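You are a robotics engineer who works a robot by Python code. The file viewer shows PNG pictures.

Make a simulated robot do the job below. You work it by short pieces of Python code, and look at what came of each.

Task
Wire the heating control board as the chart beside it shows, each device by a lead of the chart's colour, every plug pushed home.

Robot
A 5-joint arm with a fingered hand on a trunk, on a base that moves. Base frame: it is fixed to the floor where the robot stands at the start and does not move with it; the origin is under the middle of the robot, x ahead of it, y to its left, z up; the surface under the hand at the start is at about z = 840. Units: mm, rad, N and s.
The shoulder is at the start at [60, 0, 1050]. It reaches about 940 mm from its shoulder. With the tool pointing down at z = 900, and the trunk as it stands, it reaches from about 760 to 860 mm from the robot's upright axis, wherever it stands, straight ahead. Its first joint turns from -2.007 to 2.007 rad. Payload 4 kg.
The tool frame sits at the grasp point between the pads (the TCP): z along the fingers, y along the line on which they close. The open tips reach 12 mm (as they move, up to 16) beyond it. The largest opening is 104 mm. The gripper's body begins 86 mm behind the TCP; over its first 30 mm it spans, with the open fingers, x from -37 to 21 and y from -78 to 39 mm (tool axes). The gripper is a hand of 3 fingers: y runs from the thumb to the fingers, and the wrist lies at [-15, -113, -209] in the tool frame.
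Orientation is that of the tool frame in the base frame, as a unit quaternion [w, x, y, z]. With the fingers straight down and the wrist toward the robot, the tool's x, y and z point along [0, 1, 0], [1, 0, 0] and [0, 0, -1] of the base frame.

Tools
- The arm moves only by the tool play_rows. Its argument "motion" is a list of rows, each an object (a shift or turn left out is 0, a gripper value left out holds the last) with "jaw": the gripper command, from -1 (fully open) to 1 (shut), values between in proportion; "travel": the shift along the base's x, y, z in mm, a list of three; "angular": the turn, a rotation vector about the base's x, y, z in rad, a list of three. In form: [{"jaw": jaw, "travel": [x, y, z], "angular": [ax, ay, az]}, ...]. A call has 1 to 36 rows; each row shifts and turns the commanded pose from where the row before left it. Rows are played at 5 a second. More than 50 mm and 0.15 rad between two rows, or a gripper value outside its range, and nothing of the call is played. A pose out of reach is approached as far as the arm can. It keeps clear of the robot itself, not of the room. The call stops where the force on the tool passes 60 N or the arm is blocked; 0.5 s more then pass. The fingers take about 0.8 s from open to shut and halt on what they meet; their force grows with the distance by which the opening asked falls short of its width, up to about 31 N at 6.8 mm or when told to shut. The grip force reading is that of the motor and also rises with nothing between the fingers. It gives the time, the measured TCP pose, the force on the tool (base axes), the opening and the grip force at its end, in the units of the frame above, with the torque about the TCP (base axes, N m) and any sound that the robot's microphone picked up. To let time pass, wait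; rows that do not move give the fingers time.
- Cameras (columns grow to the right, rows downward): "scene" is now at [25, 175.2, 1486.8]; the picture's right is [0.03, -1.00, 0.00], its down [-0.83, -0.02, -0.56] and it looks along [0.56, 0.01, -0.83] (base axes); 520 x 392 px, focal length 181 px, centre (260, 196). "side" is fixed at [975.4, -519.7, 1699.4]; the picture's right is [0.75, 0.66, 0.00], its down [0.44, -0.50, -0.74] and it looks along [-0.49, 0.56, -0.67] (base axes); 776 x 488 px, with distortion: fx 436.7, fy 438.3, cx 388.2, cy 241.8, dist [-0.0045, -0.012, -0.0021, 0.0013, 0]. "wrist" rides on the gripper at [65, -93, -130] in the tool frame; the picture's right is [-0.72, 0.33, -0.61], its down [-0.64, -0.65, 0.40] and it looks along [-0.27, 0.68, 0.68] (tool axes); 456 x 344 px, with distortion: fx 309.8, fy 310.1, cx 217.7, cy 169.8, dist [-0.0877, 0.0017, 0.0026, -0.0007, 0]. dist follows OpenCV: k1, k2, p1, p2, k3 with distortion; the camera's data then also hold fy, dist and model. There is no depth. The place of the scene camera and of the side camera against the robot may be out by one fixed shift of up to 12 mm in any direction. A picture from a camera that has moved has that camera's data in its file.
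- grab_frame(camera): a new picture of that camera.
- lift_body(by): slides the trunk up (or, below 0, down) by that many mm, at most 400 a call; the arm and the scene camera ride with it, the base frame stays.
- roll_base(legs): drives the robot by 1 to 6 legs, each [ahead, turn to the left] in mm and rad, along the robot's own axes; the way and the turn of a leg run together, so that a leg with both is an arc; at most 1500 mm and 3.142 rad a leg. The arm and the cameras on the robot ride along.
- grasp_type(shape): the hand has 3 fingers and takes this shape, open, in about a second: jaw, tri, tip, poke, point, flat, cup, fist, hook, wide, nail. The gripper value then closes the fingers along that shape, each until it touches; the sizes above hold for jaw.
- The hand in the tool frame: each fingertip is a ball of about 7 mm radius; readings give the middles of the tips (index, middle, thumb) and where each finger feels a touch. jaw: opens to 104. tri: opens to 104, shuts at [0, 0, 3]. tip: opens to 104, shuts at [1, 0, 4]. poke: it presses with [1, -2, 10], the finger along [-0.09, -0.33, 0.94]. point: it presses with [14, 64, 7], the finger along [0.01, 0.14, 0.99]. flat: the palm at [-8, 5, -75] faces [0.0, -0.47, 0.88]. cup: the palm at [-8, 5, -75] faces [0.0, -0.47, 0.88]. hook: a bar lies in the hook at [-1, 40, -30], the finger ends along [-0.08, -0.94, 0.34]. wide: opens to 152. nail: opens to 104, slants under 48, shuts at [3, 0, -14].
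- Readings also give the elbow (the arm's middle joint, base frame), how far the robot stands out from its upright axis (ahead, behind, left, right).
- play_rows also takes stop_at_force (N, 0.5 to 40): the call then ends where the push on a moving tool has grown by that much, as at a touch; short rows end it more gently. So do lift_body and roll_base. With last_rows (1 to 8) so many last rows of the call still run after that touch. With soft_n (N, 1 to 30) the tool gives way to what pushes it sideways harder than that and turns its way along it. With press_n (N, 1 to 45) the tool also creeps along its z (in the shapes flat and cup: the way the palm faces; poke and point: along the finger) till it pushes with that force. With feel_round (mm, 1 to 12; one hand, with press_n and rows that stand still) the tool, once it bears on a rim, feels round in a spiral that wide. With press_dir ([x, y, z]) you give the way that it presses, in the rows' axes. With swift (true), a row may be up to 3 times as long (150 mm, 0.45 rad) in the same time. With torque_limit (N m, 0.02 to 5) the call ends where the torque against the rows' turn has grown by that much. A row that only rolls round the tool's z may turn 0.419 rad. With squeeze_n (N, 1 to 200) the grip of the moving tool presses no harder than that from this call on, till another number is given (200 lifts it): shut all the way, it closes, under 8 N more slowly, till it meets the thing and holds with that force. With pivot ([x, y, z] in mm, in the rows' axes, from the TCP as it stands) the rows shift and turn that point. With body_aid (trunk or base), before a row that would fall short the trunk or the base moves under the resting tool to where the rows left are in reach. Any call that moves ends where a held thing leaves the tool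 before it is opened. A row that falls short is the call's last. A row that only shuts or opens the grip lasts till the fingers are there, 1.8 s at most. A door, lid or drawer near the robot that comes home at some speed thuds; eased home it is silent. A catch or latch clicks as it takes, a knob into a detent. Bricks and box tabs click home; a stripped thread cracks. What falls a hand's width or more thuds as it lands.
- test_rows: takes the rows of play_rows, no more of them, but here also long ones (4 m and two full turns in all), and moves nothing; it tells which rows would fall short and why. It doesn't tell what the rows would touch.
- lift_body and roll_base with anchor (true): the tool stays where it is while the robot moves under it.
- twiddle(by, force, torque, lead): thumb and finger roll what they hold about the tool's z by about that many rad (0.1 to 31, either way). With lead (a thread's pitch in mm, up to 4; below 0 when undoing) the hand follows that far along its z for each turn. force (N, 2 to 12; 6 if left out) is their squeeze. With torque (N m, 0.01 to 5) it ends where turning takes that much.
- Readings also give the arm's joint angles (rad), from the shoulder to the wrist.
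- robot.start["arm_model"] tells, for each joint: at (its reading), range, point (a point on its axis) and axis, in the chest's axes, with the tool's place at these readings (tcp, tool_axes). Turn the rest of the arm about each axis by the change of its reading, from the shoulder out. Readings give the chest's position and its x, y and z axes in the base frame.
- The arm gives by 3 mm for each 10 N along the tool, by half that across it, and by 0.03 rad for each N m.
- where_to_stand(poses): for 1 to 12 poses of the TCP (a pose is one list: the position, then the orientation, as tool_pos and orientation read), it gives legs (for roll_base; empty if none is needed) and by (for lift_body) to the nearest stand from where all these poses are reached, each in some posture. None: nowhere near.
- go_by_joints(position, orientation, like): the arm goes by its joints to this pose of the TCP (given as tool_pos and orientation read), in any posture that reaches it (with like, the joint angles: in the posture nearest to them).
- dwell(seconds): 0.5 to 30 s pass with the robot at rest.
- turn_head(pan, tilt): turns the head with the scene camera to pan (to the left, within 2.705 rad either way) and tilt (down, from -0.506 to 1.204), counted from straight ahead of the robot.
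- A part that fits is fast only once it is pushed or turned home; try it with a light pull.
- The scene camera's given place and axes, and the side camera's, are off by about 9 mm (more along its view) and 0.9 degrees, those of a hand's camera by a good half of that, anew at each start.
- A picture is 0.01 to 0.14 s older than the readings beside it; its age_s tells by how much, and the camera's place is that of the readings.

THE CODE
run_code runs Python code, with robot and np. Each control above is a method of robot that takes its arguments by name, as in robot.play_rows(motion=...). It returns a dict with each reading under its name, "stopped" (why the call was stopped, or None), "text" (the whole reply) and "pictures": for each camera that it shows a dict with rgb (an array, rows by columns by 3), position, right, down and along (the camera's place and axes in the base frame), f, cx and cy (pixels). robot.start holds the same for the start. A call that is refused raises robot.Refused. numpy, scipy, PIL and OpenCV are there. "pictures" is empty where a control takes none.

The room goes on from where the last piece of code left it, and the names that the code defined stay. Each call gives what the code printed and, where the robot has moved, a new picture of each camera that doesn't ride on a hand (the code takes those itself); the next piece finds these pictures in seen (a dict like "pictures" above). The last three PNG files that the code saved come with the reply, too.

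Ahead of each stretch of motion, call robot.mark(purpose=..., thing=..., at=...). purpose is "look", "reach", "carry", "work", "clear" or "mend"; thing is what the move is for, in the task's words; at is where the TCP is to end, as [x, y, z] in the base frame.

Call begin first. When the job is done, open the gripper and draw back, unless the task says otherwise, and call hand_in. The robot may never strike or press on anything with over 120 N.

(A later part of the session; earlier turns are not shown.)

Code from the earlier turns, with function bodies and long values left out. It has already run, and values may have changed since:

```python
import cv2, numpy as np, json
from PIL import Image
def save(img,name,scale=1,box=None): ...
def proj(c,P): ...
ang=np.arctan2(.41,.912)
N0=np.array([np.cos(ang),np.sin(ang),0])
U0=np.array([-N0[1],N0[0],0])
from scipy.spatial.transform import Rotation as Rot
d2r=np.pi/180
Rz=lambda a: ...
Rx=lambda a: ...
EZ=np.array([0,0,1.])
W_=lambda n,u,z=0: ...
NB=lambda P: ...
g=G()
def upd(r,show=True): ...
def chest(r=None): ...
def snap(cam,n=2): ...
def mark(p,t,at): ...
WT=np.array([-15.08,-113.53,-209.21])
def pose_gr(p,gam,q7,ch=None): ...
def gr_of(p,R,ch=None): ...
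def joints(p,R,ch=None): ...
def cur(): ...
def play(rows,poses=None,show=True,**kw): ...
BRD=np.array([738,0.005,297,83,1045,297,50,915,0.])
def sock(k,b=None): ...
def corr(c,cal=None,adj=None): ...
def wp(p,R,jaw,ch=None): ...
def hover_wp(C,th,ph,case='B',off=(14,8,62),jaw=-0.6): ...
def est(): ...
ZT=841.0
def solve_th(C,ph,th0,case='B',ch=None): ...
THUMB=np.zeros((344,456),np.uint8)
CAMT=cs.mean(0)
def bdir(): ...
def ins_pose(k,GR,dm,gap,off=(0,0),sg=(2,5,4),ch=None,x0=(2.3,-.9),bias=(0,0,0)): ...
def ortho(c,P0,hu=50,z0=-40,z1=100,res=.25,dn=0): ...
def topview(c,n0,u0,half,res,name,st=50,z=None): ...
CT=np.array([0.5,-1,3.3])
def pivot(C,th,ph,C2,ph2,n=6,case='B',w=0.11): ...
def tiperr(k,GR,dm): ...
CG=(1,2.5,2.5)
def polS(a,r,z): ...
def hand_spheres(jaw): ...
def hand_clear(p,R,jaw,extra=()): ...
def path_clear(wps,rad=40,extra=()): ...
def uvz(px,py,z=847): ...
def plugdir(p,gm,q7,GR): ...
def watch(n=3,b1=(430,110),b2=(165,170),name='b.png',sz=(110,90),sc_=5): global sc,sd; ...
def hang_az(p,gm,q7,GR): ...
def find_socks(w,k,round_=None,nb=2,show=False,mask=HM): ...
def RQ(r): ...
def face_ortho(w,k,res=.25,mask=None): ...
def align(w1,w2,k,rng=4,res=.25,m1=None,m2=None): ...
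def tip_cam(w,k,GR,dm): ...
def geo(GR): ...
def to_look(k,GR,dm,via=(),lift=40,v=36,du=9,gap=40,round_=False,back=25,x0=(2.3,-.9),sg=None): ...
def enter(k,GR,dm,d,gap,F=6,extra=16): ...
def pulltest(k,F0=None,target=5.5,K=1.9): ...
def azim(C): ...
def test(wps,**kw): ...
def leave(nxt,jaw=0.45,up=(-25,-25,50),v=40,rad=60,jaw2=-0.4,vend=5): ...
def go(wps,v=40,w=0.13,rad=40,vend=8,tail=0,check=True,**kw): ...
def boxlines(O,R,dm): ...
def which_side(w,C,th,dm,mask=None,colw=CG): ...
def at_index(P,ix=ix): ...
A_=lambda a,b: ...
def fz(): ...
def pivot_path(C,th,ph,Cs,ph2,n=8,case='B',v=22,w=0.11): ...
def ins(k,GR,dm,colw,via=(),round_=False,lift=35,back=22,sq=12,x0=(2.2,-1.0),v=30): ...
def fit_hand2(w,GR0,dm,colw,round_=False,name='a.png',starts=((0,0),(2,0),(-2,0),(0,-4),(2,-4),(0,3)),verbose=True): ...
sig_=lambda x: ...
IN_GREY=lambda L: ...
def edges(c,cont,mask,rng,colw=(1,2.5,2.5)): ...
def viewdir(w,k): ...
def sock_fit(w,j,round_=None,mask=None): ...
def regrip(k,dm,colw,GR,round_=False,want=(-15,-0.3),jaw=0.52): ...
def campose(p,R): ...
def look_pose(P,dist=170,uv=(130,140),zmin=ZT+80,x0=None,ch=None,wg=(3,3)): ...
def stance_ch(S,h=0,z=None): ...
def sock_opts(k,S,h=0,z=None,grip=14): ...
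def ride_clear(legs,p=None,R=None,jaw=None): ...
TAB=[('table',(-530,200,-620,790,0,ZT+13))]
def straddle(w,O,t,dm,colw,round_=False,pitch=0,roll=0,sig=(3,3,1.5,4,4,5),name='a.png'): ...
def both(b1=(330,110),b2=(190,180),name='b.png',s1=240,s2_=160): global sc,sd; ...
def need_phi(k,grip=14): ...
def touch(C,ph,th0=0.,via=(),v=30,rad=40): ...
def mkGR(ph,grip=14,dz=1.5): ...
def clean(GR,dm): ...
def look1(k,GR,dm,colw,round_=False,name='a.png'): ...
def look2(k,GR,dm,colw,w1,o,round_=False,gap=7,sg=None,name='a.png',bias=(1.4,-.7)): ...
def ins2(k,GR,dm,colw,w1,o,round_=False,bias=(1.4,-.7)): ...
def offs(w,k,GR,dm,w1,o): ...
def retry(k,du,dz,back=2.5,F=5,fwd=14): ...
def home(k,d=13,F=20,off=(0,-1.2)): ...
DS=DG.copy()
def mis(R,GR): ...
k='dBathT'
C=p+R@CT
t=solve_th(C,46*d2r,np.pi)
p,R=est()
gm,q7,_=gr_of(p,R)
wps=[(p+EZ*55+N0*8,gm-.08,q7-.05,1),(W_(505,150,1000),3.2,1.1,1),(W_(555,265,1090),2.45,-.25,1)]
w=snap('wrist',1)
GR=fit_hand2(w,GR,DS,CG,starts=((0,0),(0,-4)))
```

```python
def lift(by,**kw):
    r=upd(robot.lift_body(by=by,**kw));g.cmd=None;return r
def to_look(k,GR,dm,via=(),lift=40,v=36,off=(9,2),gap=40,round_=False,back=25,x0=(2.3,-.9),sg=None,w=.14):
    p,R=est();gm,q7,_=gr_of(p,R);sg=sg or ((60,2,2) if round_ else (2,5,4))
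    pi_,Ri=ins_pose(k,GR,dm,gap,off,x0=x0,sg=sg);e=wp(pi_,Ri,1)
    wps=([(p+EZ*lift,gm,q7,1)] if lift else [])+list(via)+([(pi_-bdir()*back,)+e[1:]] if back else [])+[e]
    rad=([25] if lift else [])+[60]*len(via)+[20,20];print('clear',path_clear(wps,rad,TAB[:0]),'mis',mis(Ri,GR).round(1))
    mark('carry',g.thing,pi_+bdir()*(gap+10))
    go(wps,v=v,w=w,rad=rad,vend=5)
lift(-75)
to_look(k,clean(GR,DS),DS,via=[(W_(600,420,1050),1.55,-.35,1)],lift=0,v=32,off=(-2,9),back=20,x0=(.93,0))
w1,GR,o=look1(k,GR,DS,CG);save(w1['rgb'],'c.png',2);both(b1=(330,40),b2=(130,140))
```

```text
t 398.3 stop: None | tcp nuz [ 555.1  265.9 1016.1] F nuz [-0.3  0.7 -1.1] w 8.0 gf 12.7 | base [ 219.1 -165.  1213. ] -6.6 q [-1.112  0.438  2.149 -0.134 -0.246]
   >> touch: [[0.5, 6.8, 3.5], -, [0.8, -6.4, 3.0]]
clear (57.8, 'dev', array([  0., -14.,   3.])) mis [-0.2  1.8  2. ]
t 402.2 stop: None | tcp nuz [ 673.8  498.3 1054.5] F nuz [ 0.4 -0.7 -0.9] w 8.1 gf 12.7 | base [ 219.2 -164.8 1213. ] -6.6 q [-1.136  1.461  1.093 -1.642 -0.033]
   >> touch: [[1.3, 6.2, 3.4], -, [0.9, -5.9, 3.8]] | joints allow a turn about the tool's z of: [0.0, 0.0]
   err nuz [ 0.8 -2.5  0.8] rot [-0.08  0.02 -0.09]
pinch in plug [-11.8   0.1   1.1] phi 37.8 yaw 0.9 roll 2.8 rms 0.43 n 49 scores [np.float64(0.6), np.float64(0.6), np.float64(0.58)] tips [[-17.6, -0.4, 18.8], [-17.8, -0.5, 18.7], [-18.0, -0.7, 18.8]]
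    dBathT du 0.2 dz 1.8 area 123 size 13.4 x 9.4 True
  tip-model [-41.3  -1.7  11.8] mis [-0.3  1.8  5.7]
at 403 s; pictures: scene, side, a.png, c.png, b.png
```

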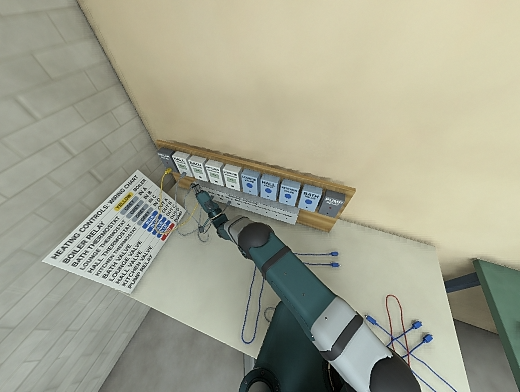

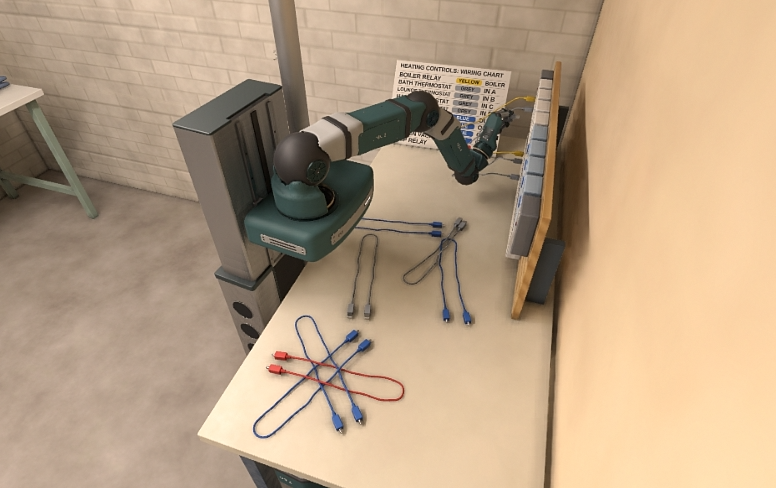

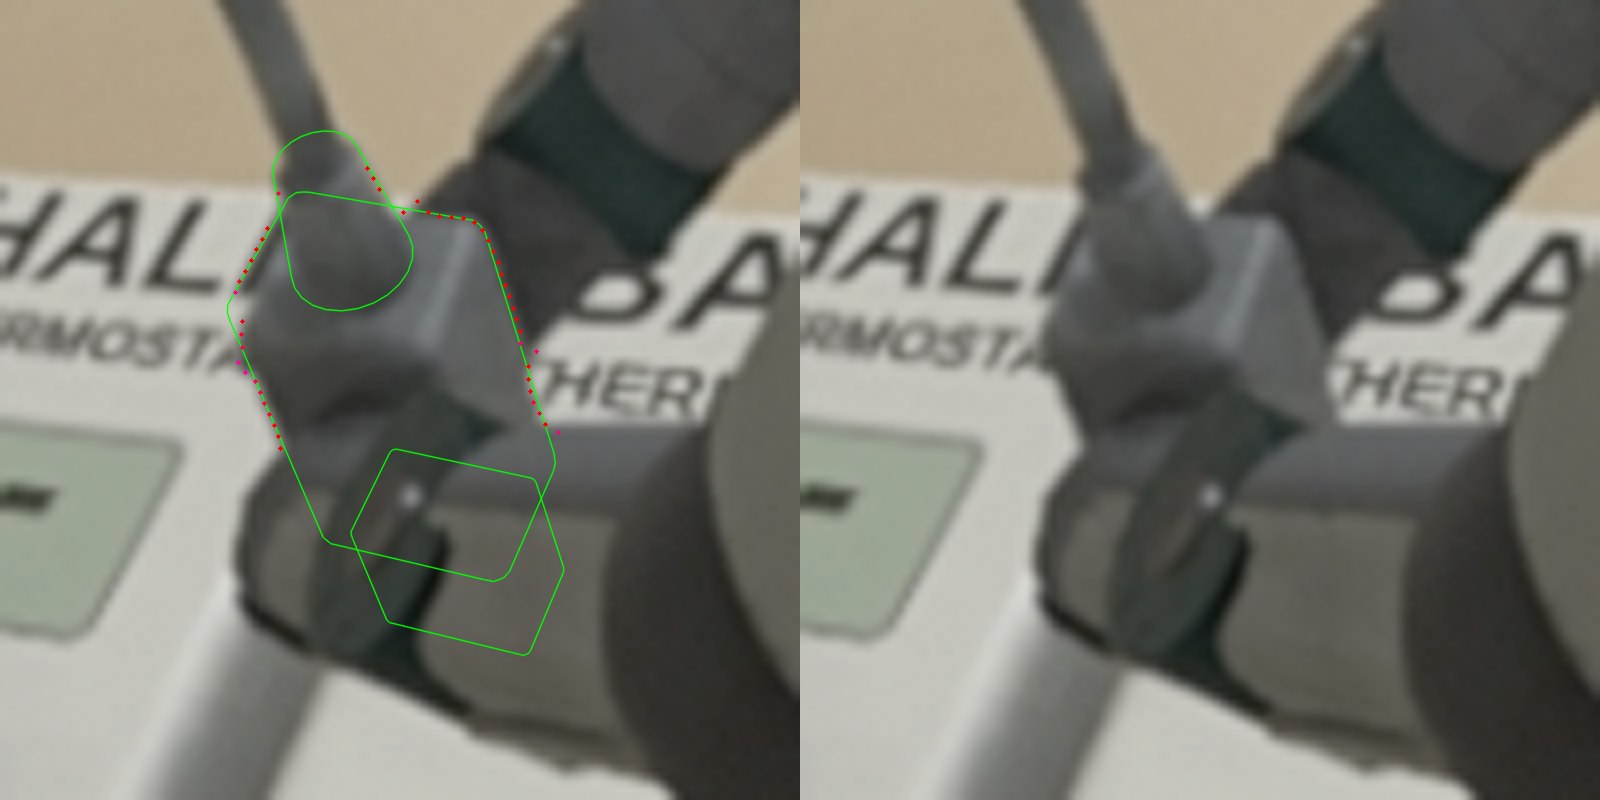

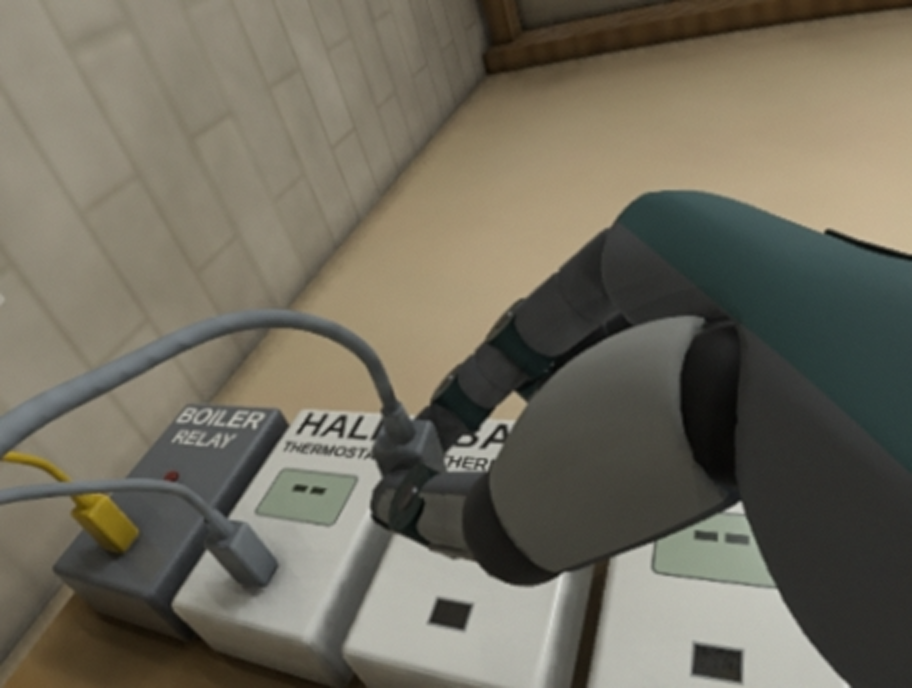

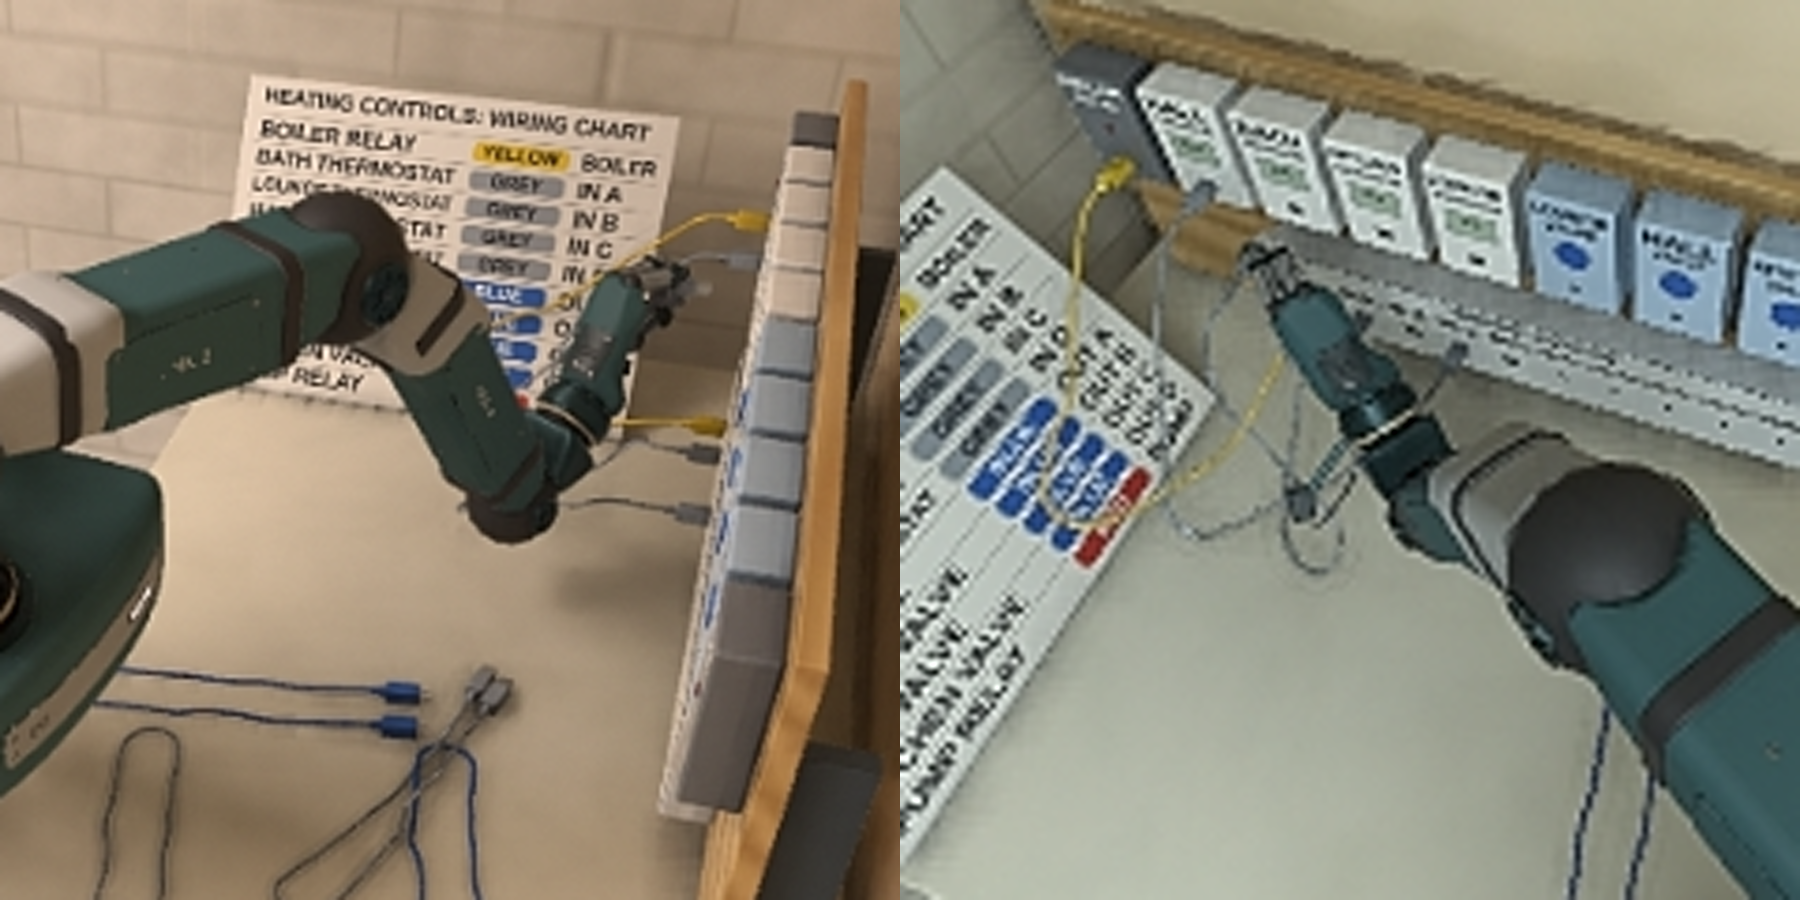

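```python
GRm=mkGR(36*d2r,13.5,1.0)
w2,GR,d,gap=look2(k,GRm,DS,CG,w1,o,bias=(.8,.5));save(w2['rgb'],'c.png',2)
print([(j,sock_fit(ww,j,mask=THUMB)) for ww in (w1,w2) for j in ('dBathT','dKitT')])
```

```text
planned mis [-0.2  1.8  2. ]
t 403.7 stop: None | tcp nuz [ 707.9  504.  1045.7] F nuz [ 0.4 -0.4 -0.1] w 7.2 gf 13.3 | base [ 219.3 -164.7 1213. ] -6.6 q [-1.103  1.546  0.92  -1.555 -0.033]
   >> touch: [[1.1, 7.3, 3.5], -, [1.0, -5.8, 2.8]] | joints allow a turn about the tool's z of: [0.0, 0.0]
   err nuz [ 1.   0.5 -0.9] rot [-0.06  0.09  0.16]
pinch in plug [-14.    0.1   0.5] phi 36.6 yaw -0.0 roll -4.8 rms 0.37 n 48 scores [np.float64(0.62), np.float64(0.6), np.float64(0.59)] tips [[-20.1, -0.4, 19.3], [-20.3, -0.6, 19.3], [-20.3, -0.6, 19.2]]
  align [  1.25  -2.5    0.22 484.75] False tip-model [-5.5  2.7  2.9] aim [1.  2.3] need [-1.7 -0.6] mis [-0.3  1.7  2.7]
[('dBathT', (np.float64(0.20033685216512218), np.float64(1.673264319721295), 0.01766976552002025, 0.6060970937551311)), ('dKitT', None), ('dBathT', None), ('dKitT', None)]
at 404 s; pictures: scene, side, a.png, c.png
```

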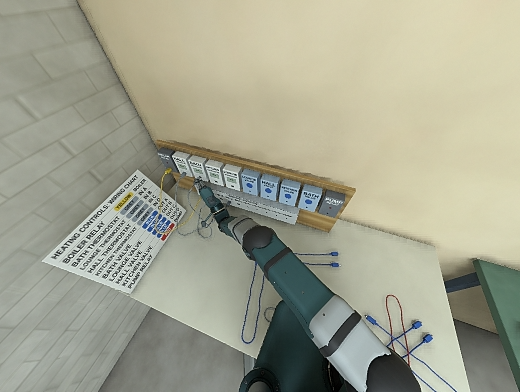

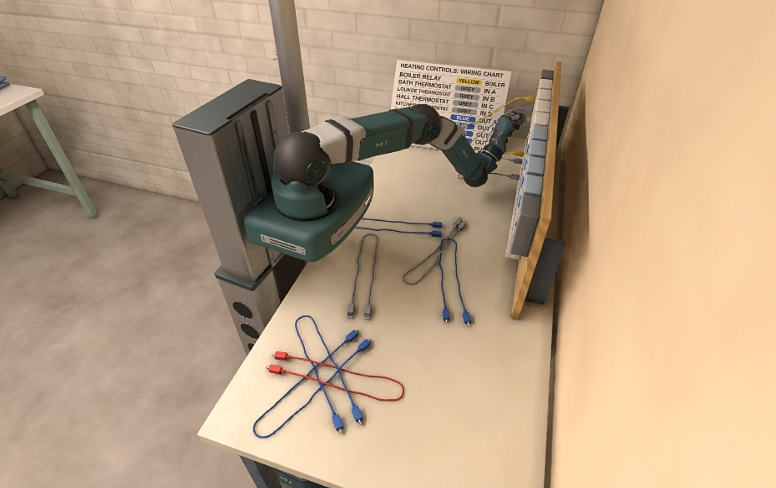

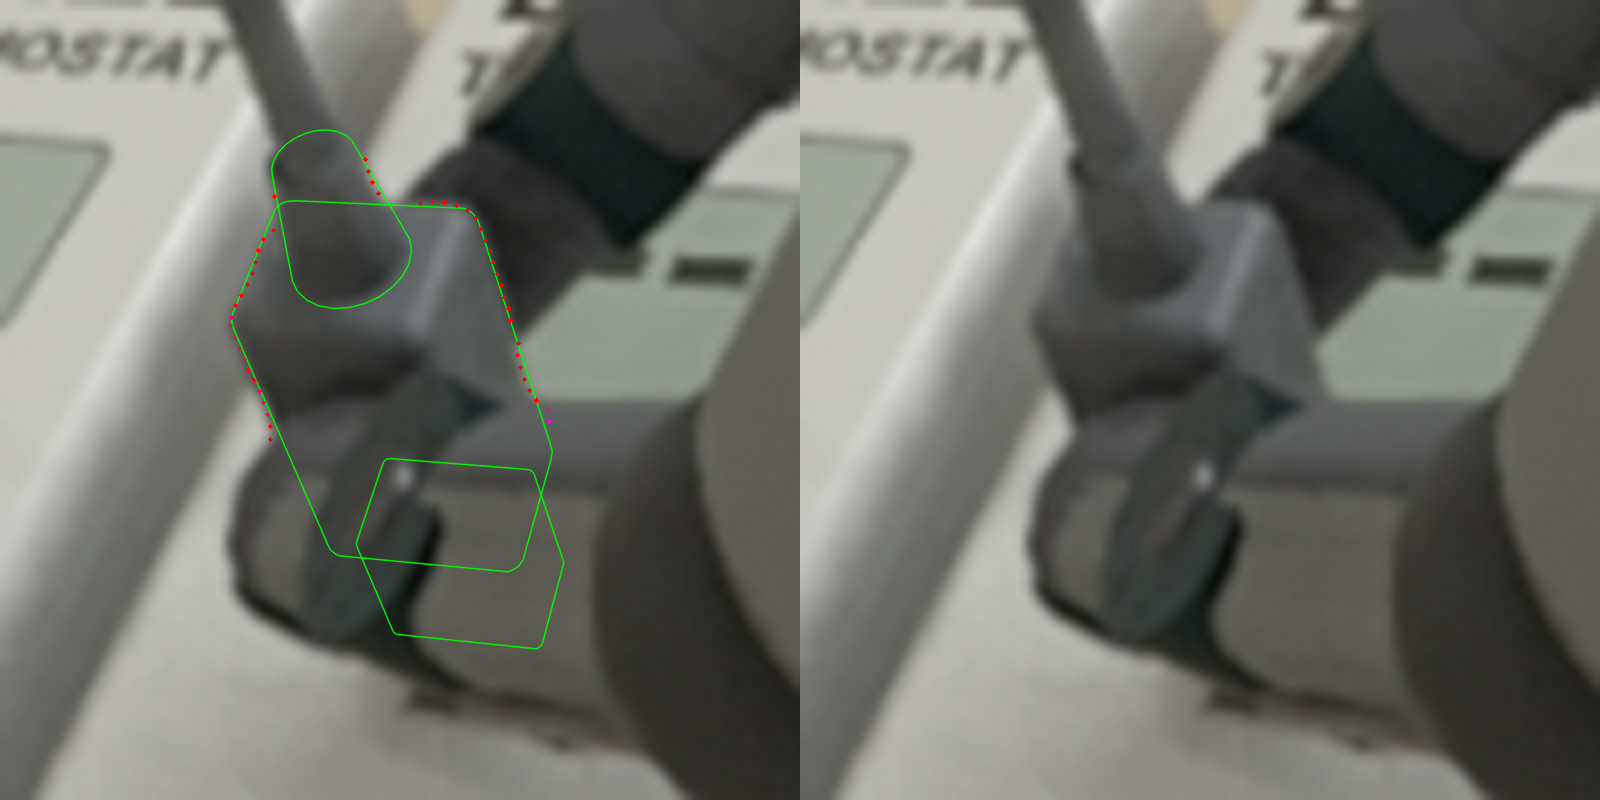

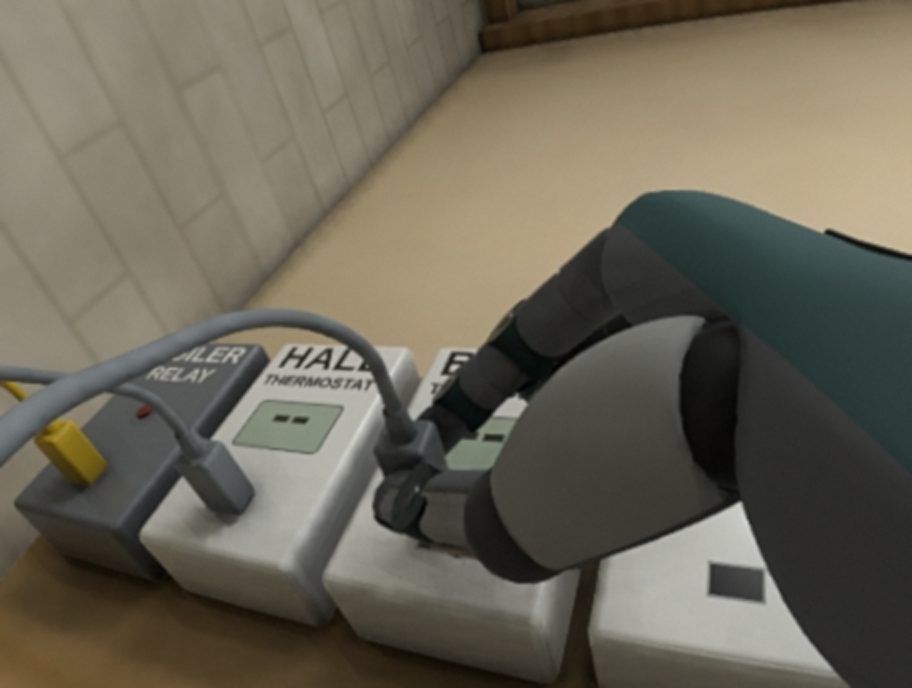

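```python
def patch_shift(wa,wb,P,hu=20,hz=16,rng=4,res=.2):
    a=ortho(corr(wa),P,hu,-hz,hz,res).astype(np.float32).mean(2);b=ortho(corr(wb),P,hu+rng,-hz-rng,hz+rng,res).astype(np.float32).mean(2)
    hp=lambda x:cv2.GaussianBlur(x,(0,0),2)-cv2.GaussianBlur(x,(0,0),10)
    S=cv2.matchTemplate(hp(b),hp(a),cv2.TM_CCOEFF_NORMED);i,j=np.unravel_index(S.argmax(),S.shape);n=int(round(rng/res))
    return np.array([-(j-n)*res,-(i-n)*res,S.max()])
print(patch_shift(w1,w2,sock('dKitT'),12,10),patch_shift(w1,w2,sock('dHallT')+EZ*38,24,16))
print([sock_fit(ww,'dKitT') for ww in (w1,w2)])
Image.fromarray(np.vstack([ortho(corr(ww),sock(k),120,-30,70,.2) for ww in (w1,w2)])).save('a.png')
```

```text
[ 1.    -1.4    0.552] [ 1.2   -1.     0.894]
[(np.float64(0.9974784974738773), np.float64(1.7489798358749722), 0.026675308768971416, 0.6646051119260029), (np.float64(2.216824002728115), np.float64(0.3676136634661044), 0.2718361286554812, 1.0)]
at 404 s; pictures: a.png
```

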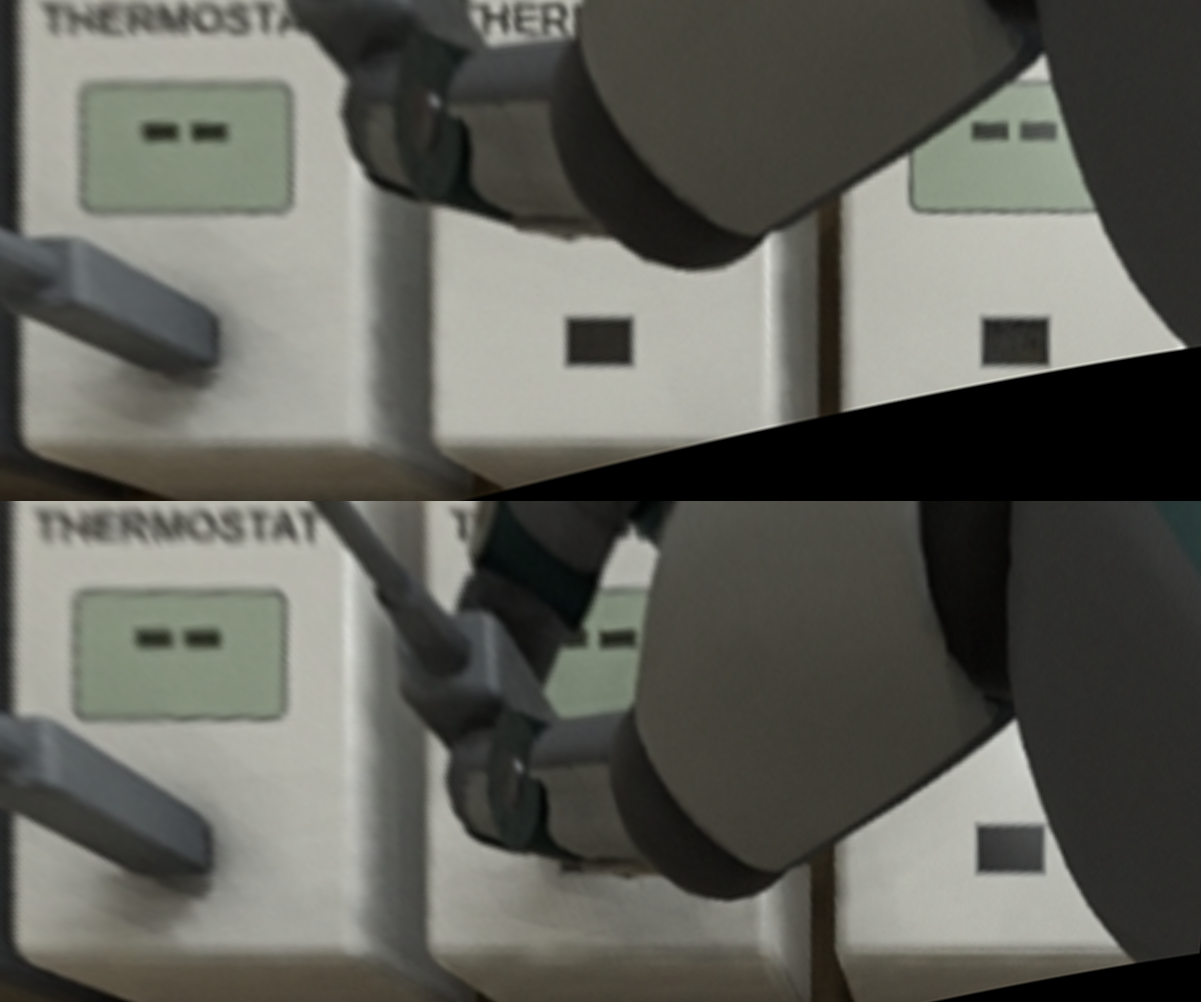

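```python
mark('work',g.thing,sock(k)-bdir()*12);enter(k,GR,DS,np.array([-.6,-1.9]),gap,F=5)
w=snap('wrist',1);GR=fit_hand2(w,GR,DS,CG,name='b.png',starts=((0,0),(2,0),(-2,0)))
s=np.array([.2,1.7])+(patch_shift(w1,w,sock('dKitT'),12,10)[:2]+patch_shift(w1,w,sock('dHallT')+EZ*38,24,16)[:2])/2
print(tiperr(k,GR,DS).round(1),mis(cur()[1],GR).round(1),tip_cam(w,k,GR,DS).round(1),'socket',s)
```

```text
t 406.1 stop: stopped in row 7: the force on the tool changed by as much as was asked; the commanded pose now lies on the row's line, as far along as the tool got | tcp nuz [ 719.1  502.6 1044. ] F nuz [-2.2  0.3 -1.1] w 7.1 gf 13.8 | base [ 219.  -164.8 1213. ] -6.6 q [-1.089  1.574  0.862 -1.525 -0.037]
   >> touch: [[0.8, 7.6, 4.4], -, [1.3, -6.0, 2.8]] | joints allow a turn about the tool's z of: [0.0, 0.0] | stopped in row 7: the force on the tool changed by as much as was asked; the commanded pose now lies on the row's line, as far along as the tool got
   err nuz [-9.8 -0.3 -0.2] rot [-0.11  0.04  0.45]
  tip-socket [ 5.8 -0.4  0. ] tips [1.2, 10.7, 4.4] [0.6, -11.1, 3.6]
pinch in plug [-13.4   0.1   0.6] phi 36.1 yaw 0.3 roll -4.6 rms 0.37 n 48 scores [np.float64(0.63), np.float64(0.61), np.float64(0.61)] tips [[-19.7, -0.2, 18.9], [-20.2, -0.6, 18.8], [-20.0, -0.5, 18.8]]
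[ 5.2 -0.6  0.2] [-4.9  2.   1.2] [8.4 0.8 1.8] socket [-0.6 -0.7]
at 406 s; pictures: scene, side, b.png
```

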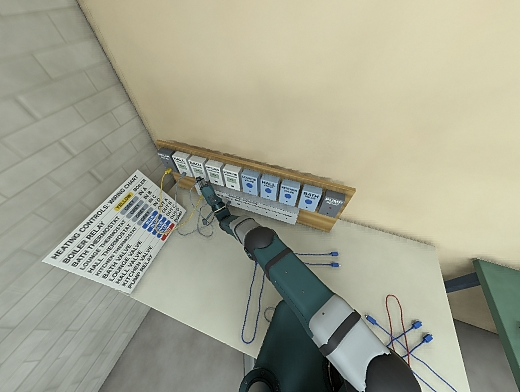

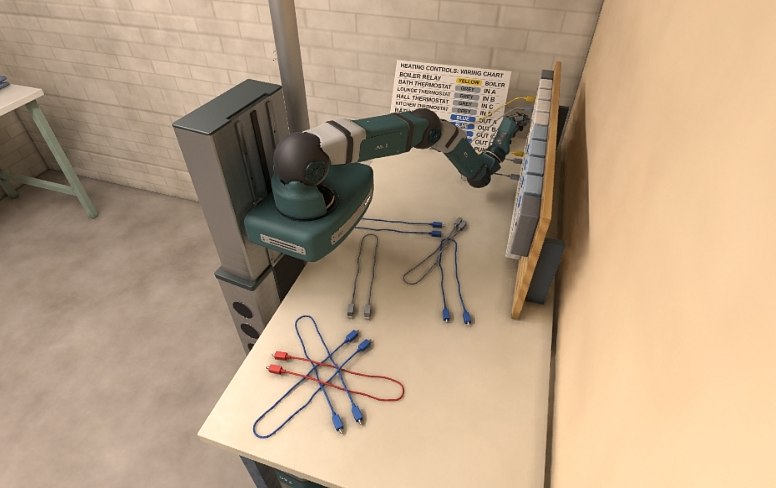

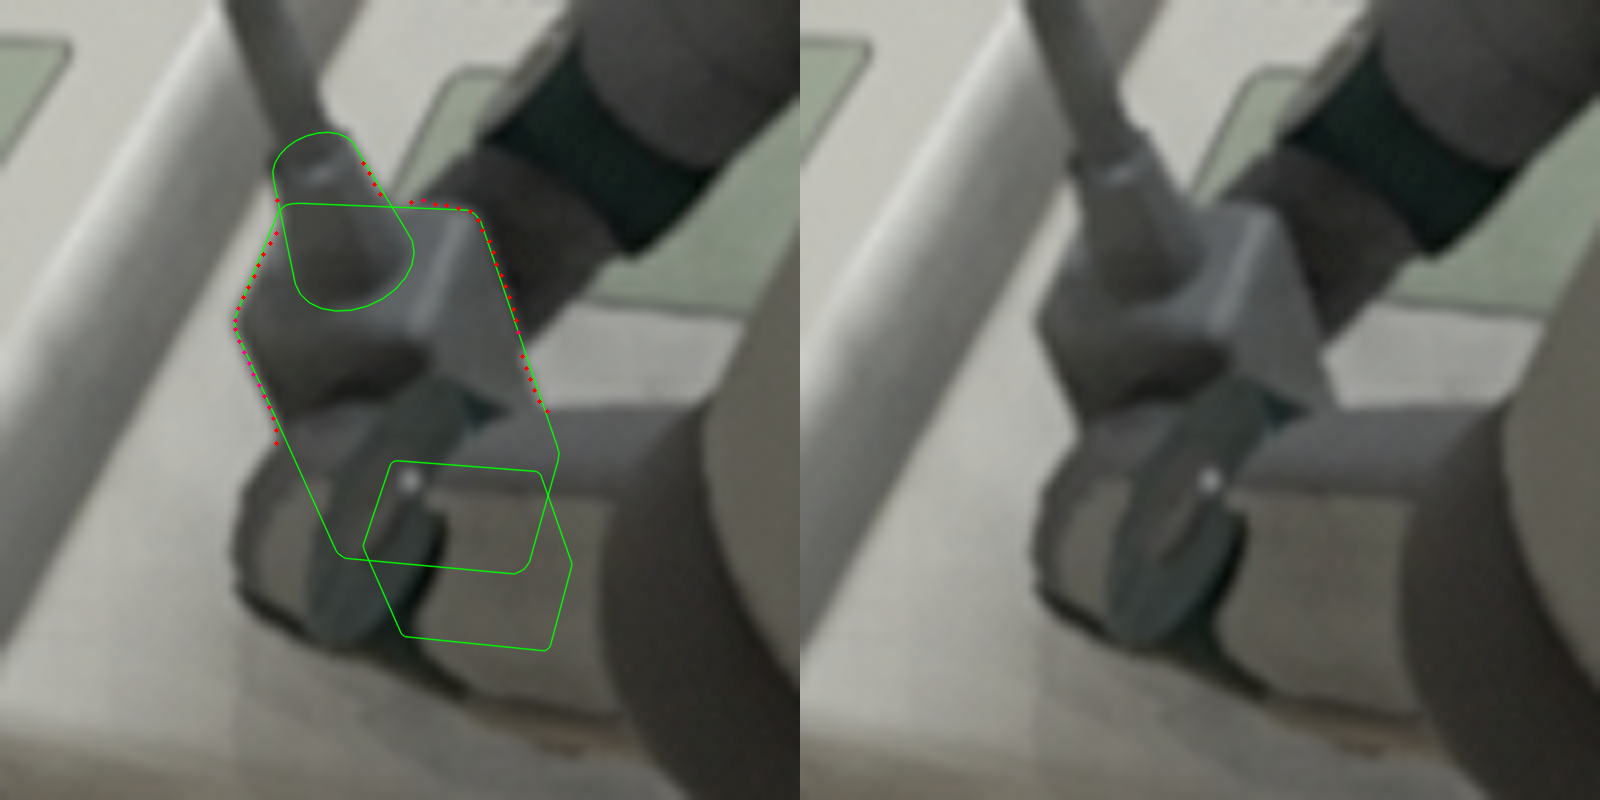

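```python
ok=home(k,14,off=(.5,0));print(ok)
if ok: pulltest(k)
w=snap('wrist',1);GR=fit_hand2(w,GR,DS,CG,name='b.png',starts=((0,0),(2,0),(-2,0),(-4,0)));print(tiperr(k,GR,DS).round(1),mis(cur()[1],GR).round(1))
```

```text
t 407.9 stop: None | tcp nuz [ 728.2  503.4 1044.7] F nuz [-15.4  -2.3  -1.2] w 5.3 gf 31.3 | base [ 218.7 -164.9 1211.6] -6.5 q [-1.08   1.602  0.806 -1.501 -0.037]
   >> touch: [[1.3, 6.9, 3.5], -, [2.4, -6.3, 2.5]] | joints allow a turn about the tool's z of: [0.0, 0.0] | heard: snap
   err nuz [-5.3  0.8  0.5] rot [ 0.16 -0.36  0.38]
True
t 409.2 stop: None | tcp nuz [ 725.7  504.2 1043.8] F nuz [ 3.2  0.5 -0.3] w 4.9 gf 31.2 | base [ 221.  -165.4 1211.6] -6.6 q [-1.086  1.59   0.831 -1.515 -0.044]
   >> mean force: [1.48, 1.4, -0.44] | touch: [[0.9, 7.1, 4.4], -, [0.2, -5.9, 2.9]] | joints allow a turn about the tool's z of: [0.0, 0.0]
   mean F nuz [ 1.92  0.67 -0.44]
pinch in plug [-13.6   0.    0.5] phi 36.0 yaw -0.5 roll -5.1 rms 0.35 n 50 scores [np.float64(0.59), np.float64(0.57), np.float64(0.57), np.float64(0.57)] tips [[-19.9, -0.3, 18.8], [-19.7, -0.2, 18.9], [-19.1, 0.1, 18.9]]
[12.   0.6  0.1] [-5.3  1.7  0.8]
at 409 s; pictures: scene, side, b.png
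```

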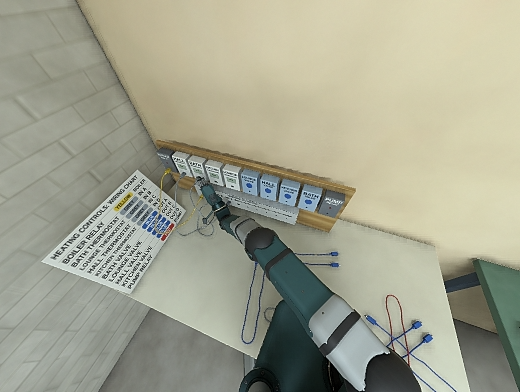

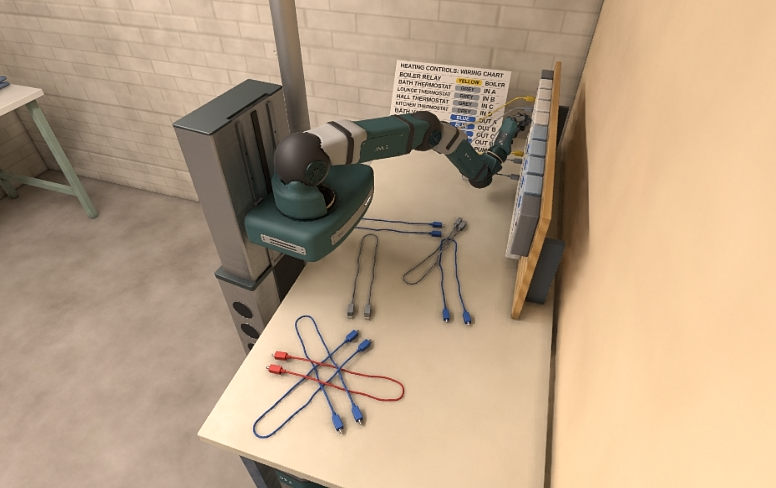

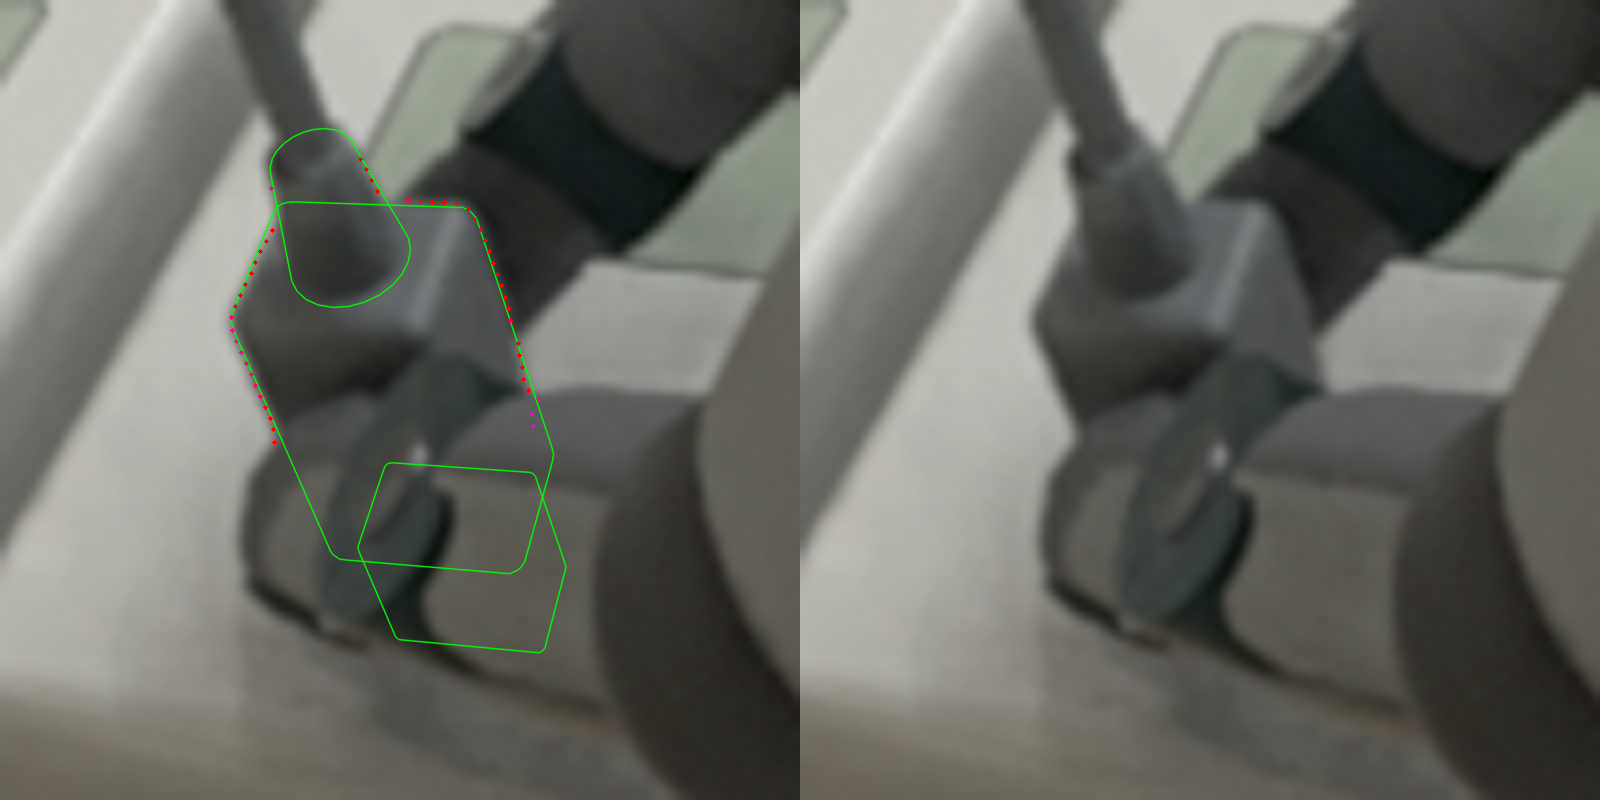

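```python
sd=snap('side',4);sc=snap('scene',4)
a=topview(sd,560,60,170,.38,None,st=50);b=topview(sc,560,60,170,.38,None,st=50);Image.fromarray(np.hstack([a,b])).save('a.png')
Cg=W_(612,150,ZT+10)
th=solve_th(Cg,42*d2r,95*d2r,'A');print(th/d2r)
hv=hover_wp(Cg,th,42*d2r,'A',off=(14,8,62),jaw=-0.3);R=pose_gr(*hv[:3]);print(NB(hv[0]),hv[1:],joints(hv[0],R),proj(campose(hv[0],R),Cg),NB(hv[0]+R@WT))
```

```text
87.60110735583012
[602.726  95.871 889.825] (2.2061940397200437, 0.9816004824290162, -0.3) (array([-0.72 ,  0.923,  2.496, -1.213,  0.982]), 291.5389991126968) [[141.324 241.41 ]] [ 471.654  -40.398 1035.208]
at 409 s; pictures: a.png
```

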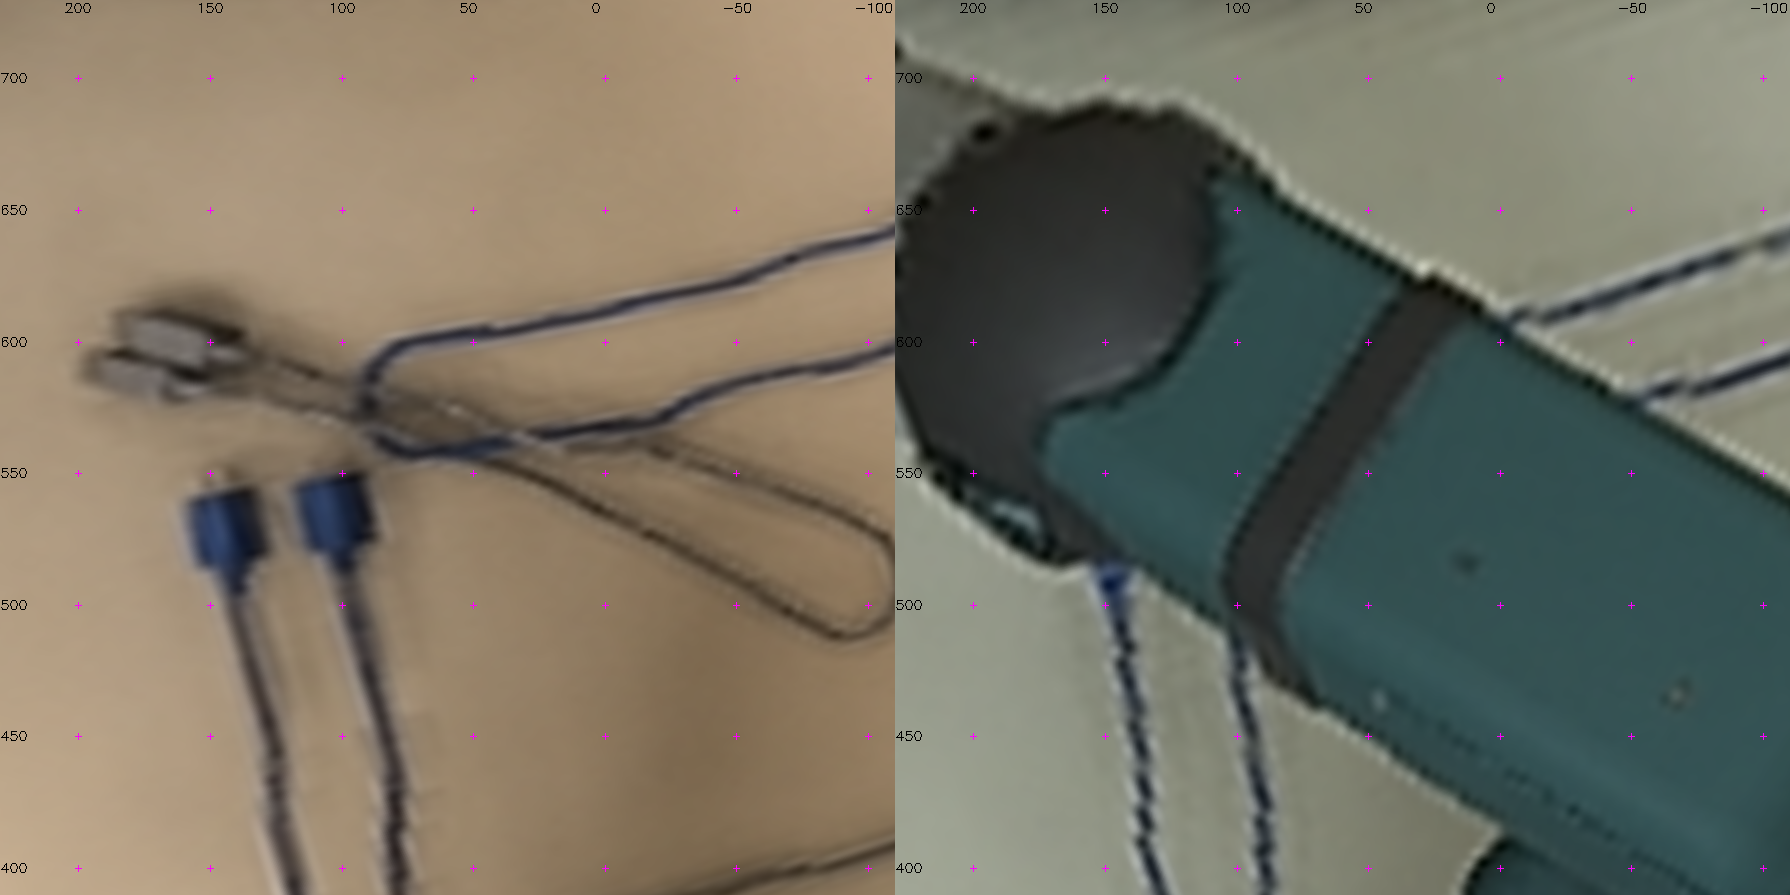

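```python
def leave2(jaw=0.4,d=55,rise=0,jaw2=-.3):
    p,R=cur();gm,q7,_=gr_of(p,R);g.cmd=None;z=R[:,2]
    mark('clear',g.thing,p-z*d)
    play([{'jaw':jaw}],show=False)
    go([(p-z*22,gm,q7,jaw),(p-z*d+EZ*rise,gm,q7,jaw2)],v=25,rad=15,vend=14)
    return snap('wrist',1)
w=leave2(rise=10);save(w['rgb'],'c.png',2);g.roll=0
Cg=W_(596,168,ZT+8)
lp=look_pose(Cg,185,(150,205),zmin=ZT+50,x0=np.r_[Cg+EZ*50,2.35,.9],wg=(8,8));R2=pose_gr(*lp);print(NB(lp[0]),lp[1:],joints(lp[0],R2),NB(lp[0]+R2@WT))
wps=[(W_(640,330,1040),1.5,.4,-.3),lp+(0.,)]
print(path_clear(wps,80,TAB),test(wps,v=40,w=.145,rad=80))
mark('reach','grey lead',Cg)
go(wps,v=40,w=.145,rad=80)
w=snap('wrist',3);save(w['rgb'],'b.png',2)
topview(w,585,140,70,.15,'a.png',st=20)
```

```text
t 412.4 stop: None | tcp nuz [ 694.8  460.  1055.2] F nuz [ 0.9  0.3 -0.6] w 66.5 gf 0.2 | base [ 220.5 -165.3 1211.6] -6.6 q [-1.087  1.414  1.216 -1.723 -0.044]
   >> joints allow a turn about the tool's z of: [0.0, 0.0]
   err nuz [1.2 0.5 2.4] rot [-0.18  0.01 -0.15]
[589.448 124.839 889.556] (np.float64(2.532039844106051), np.float64(0.8050820838278194)) (array([-0.796,  0.716,  2.382, -0.566,  0.805]), 327.021738589323) [ 515.985   19.101 1090.325]
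(19.9, 'table', array([ 1., 31.,  4.])) every row is in reach
fingertips at the last pose, as now bent (base frame): [[520.0, 375.0, 878.0], [501.0, 332.0, 928.0], [448.0, 338.0, 894.0]]
t 415.7 stop: None | tcp nuz [588.6 124.6 887.4] F nuz [ 0.6  0.2 -0.1] w 51.2 gf 0.0 | base [ 220.5 -165.6 1211.6] -6.6 q [-0.796  0.724  2.382 -0.574  0.813]
   >> joints allow a turn about the tool's z of: [0.0, 0.0]
   err nuz [-0.9 -0.2 -2.2] rot [ 0.24  0.13 -0.37]
at 416 s; pictures: scene, side, c.png, b.png, a.png
```

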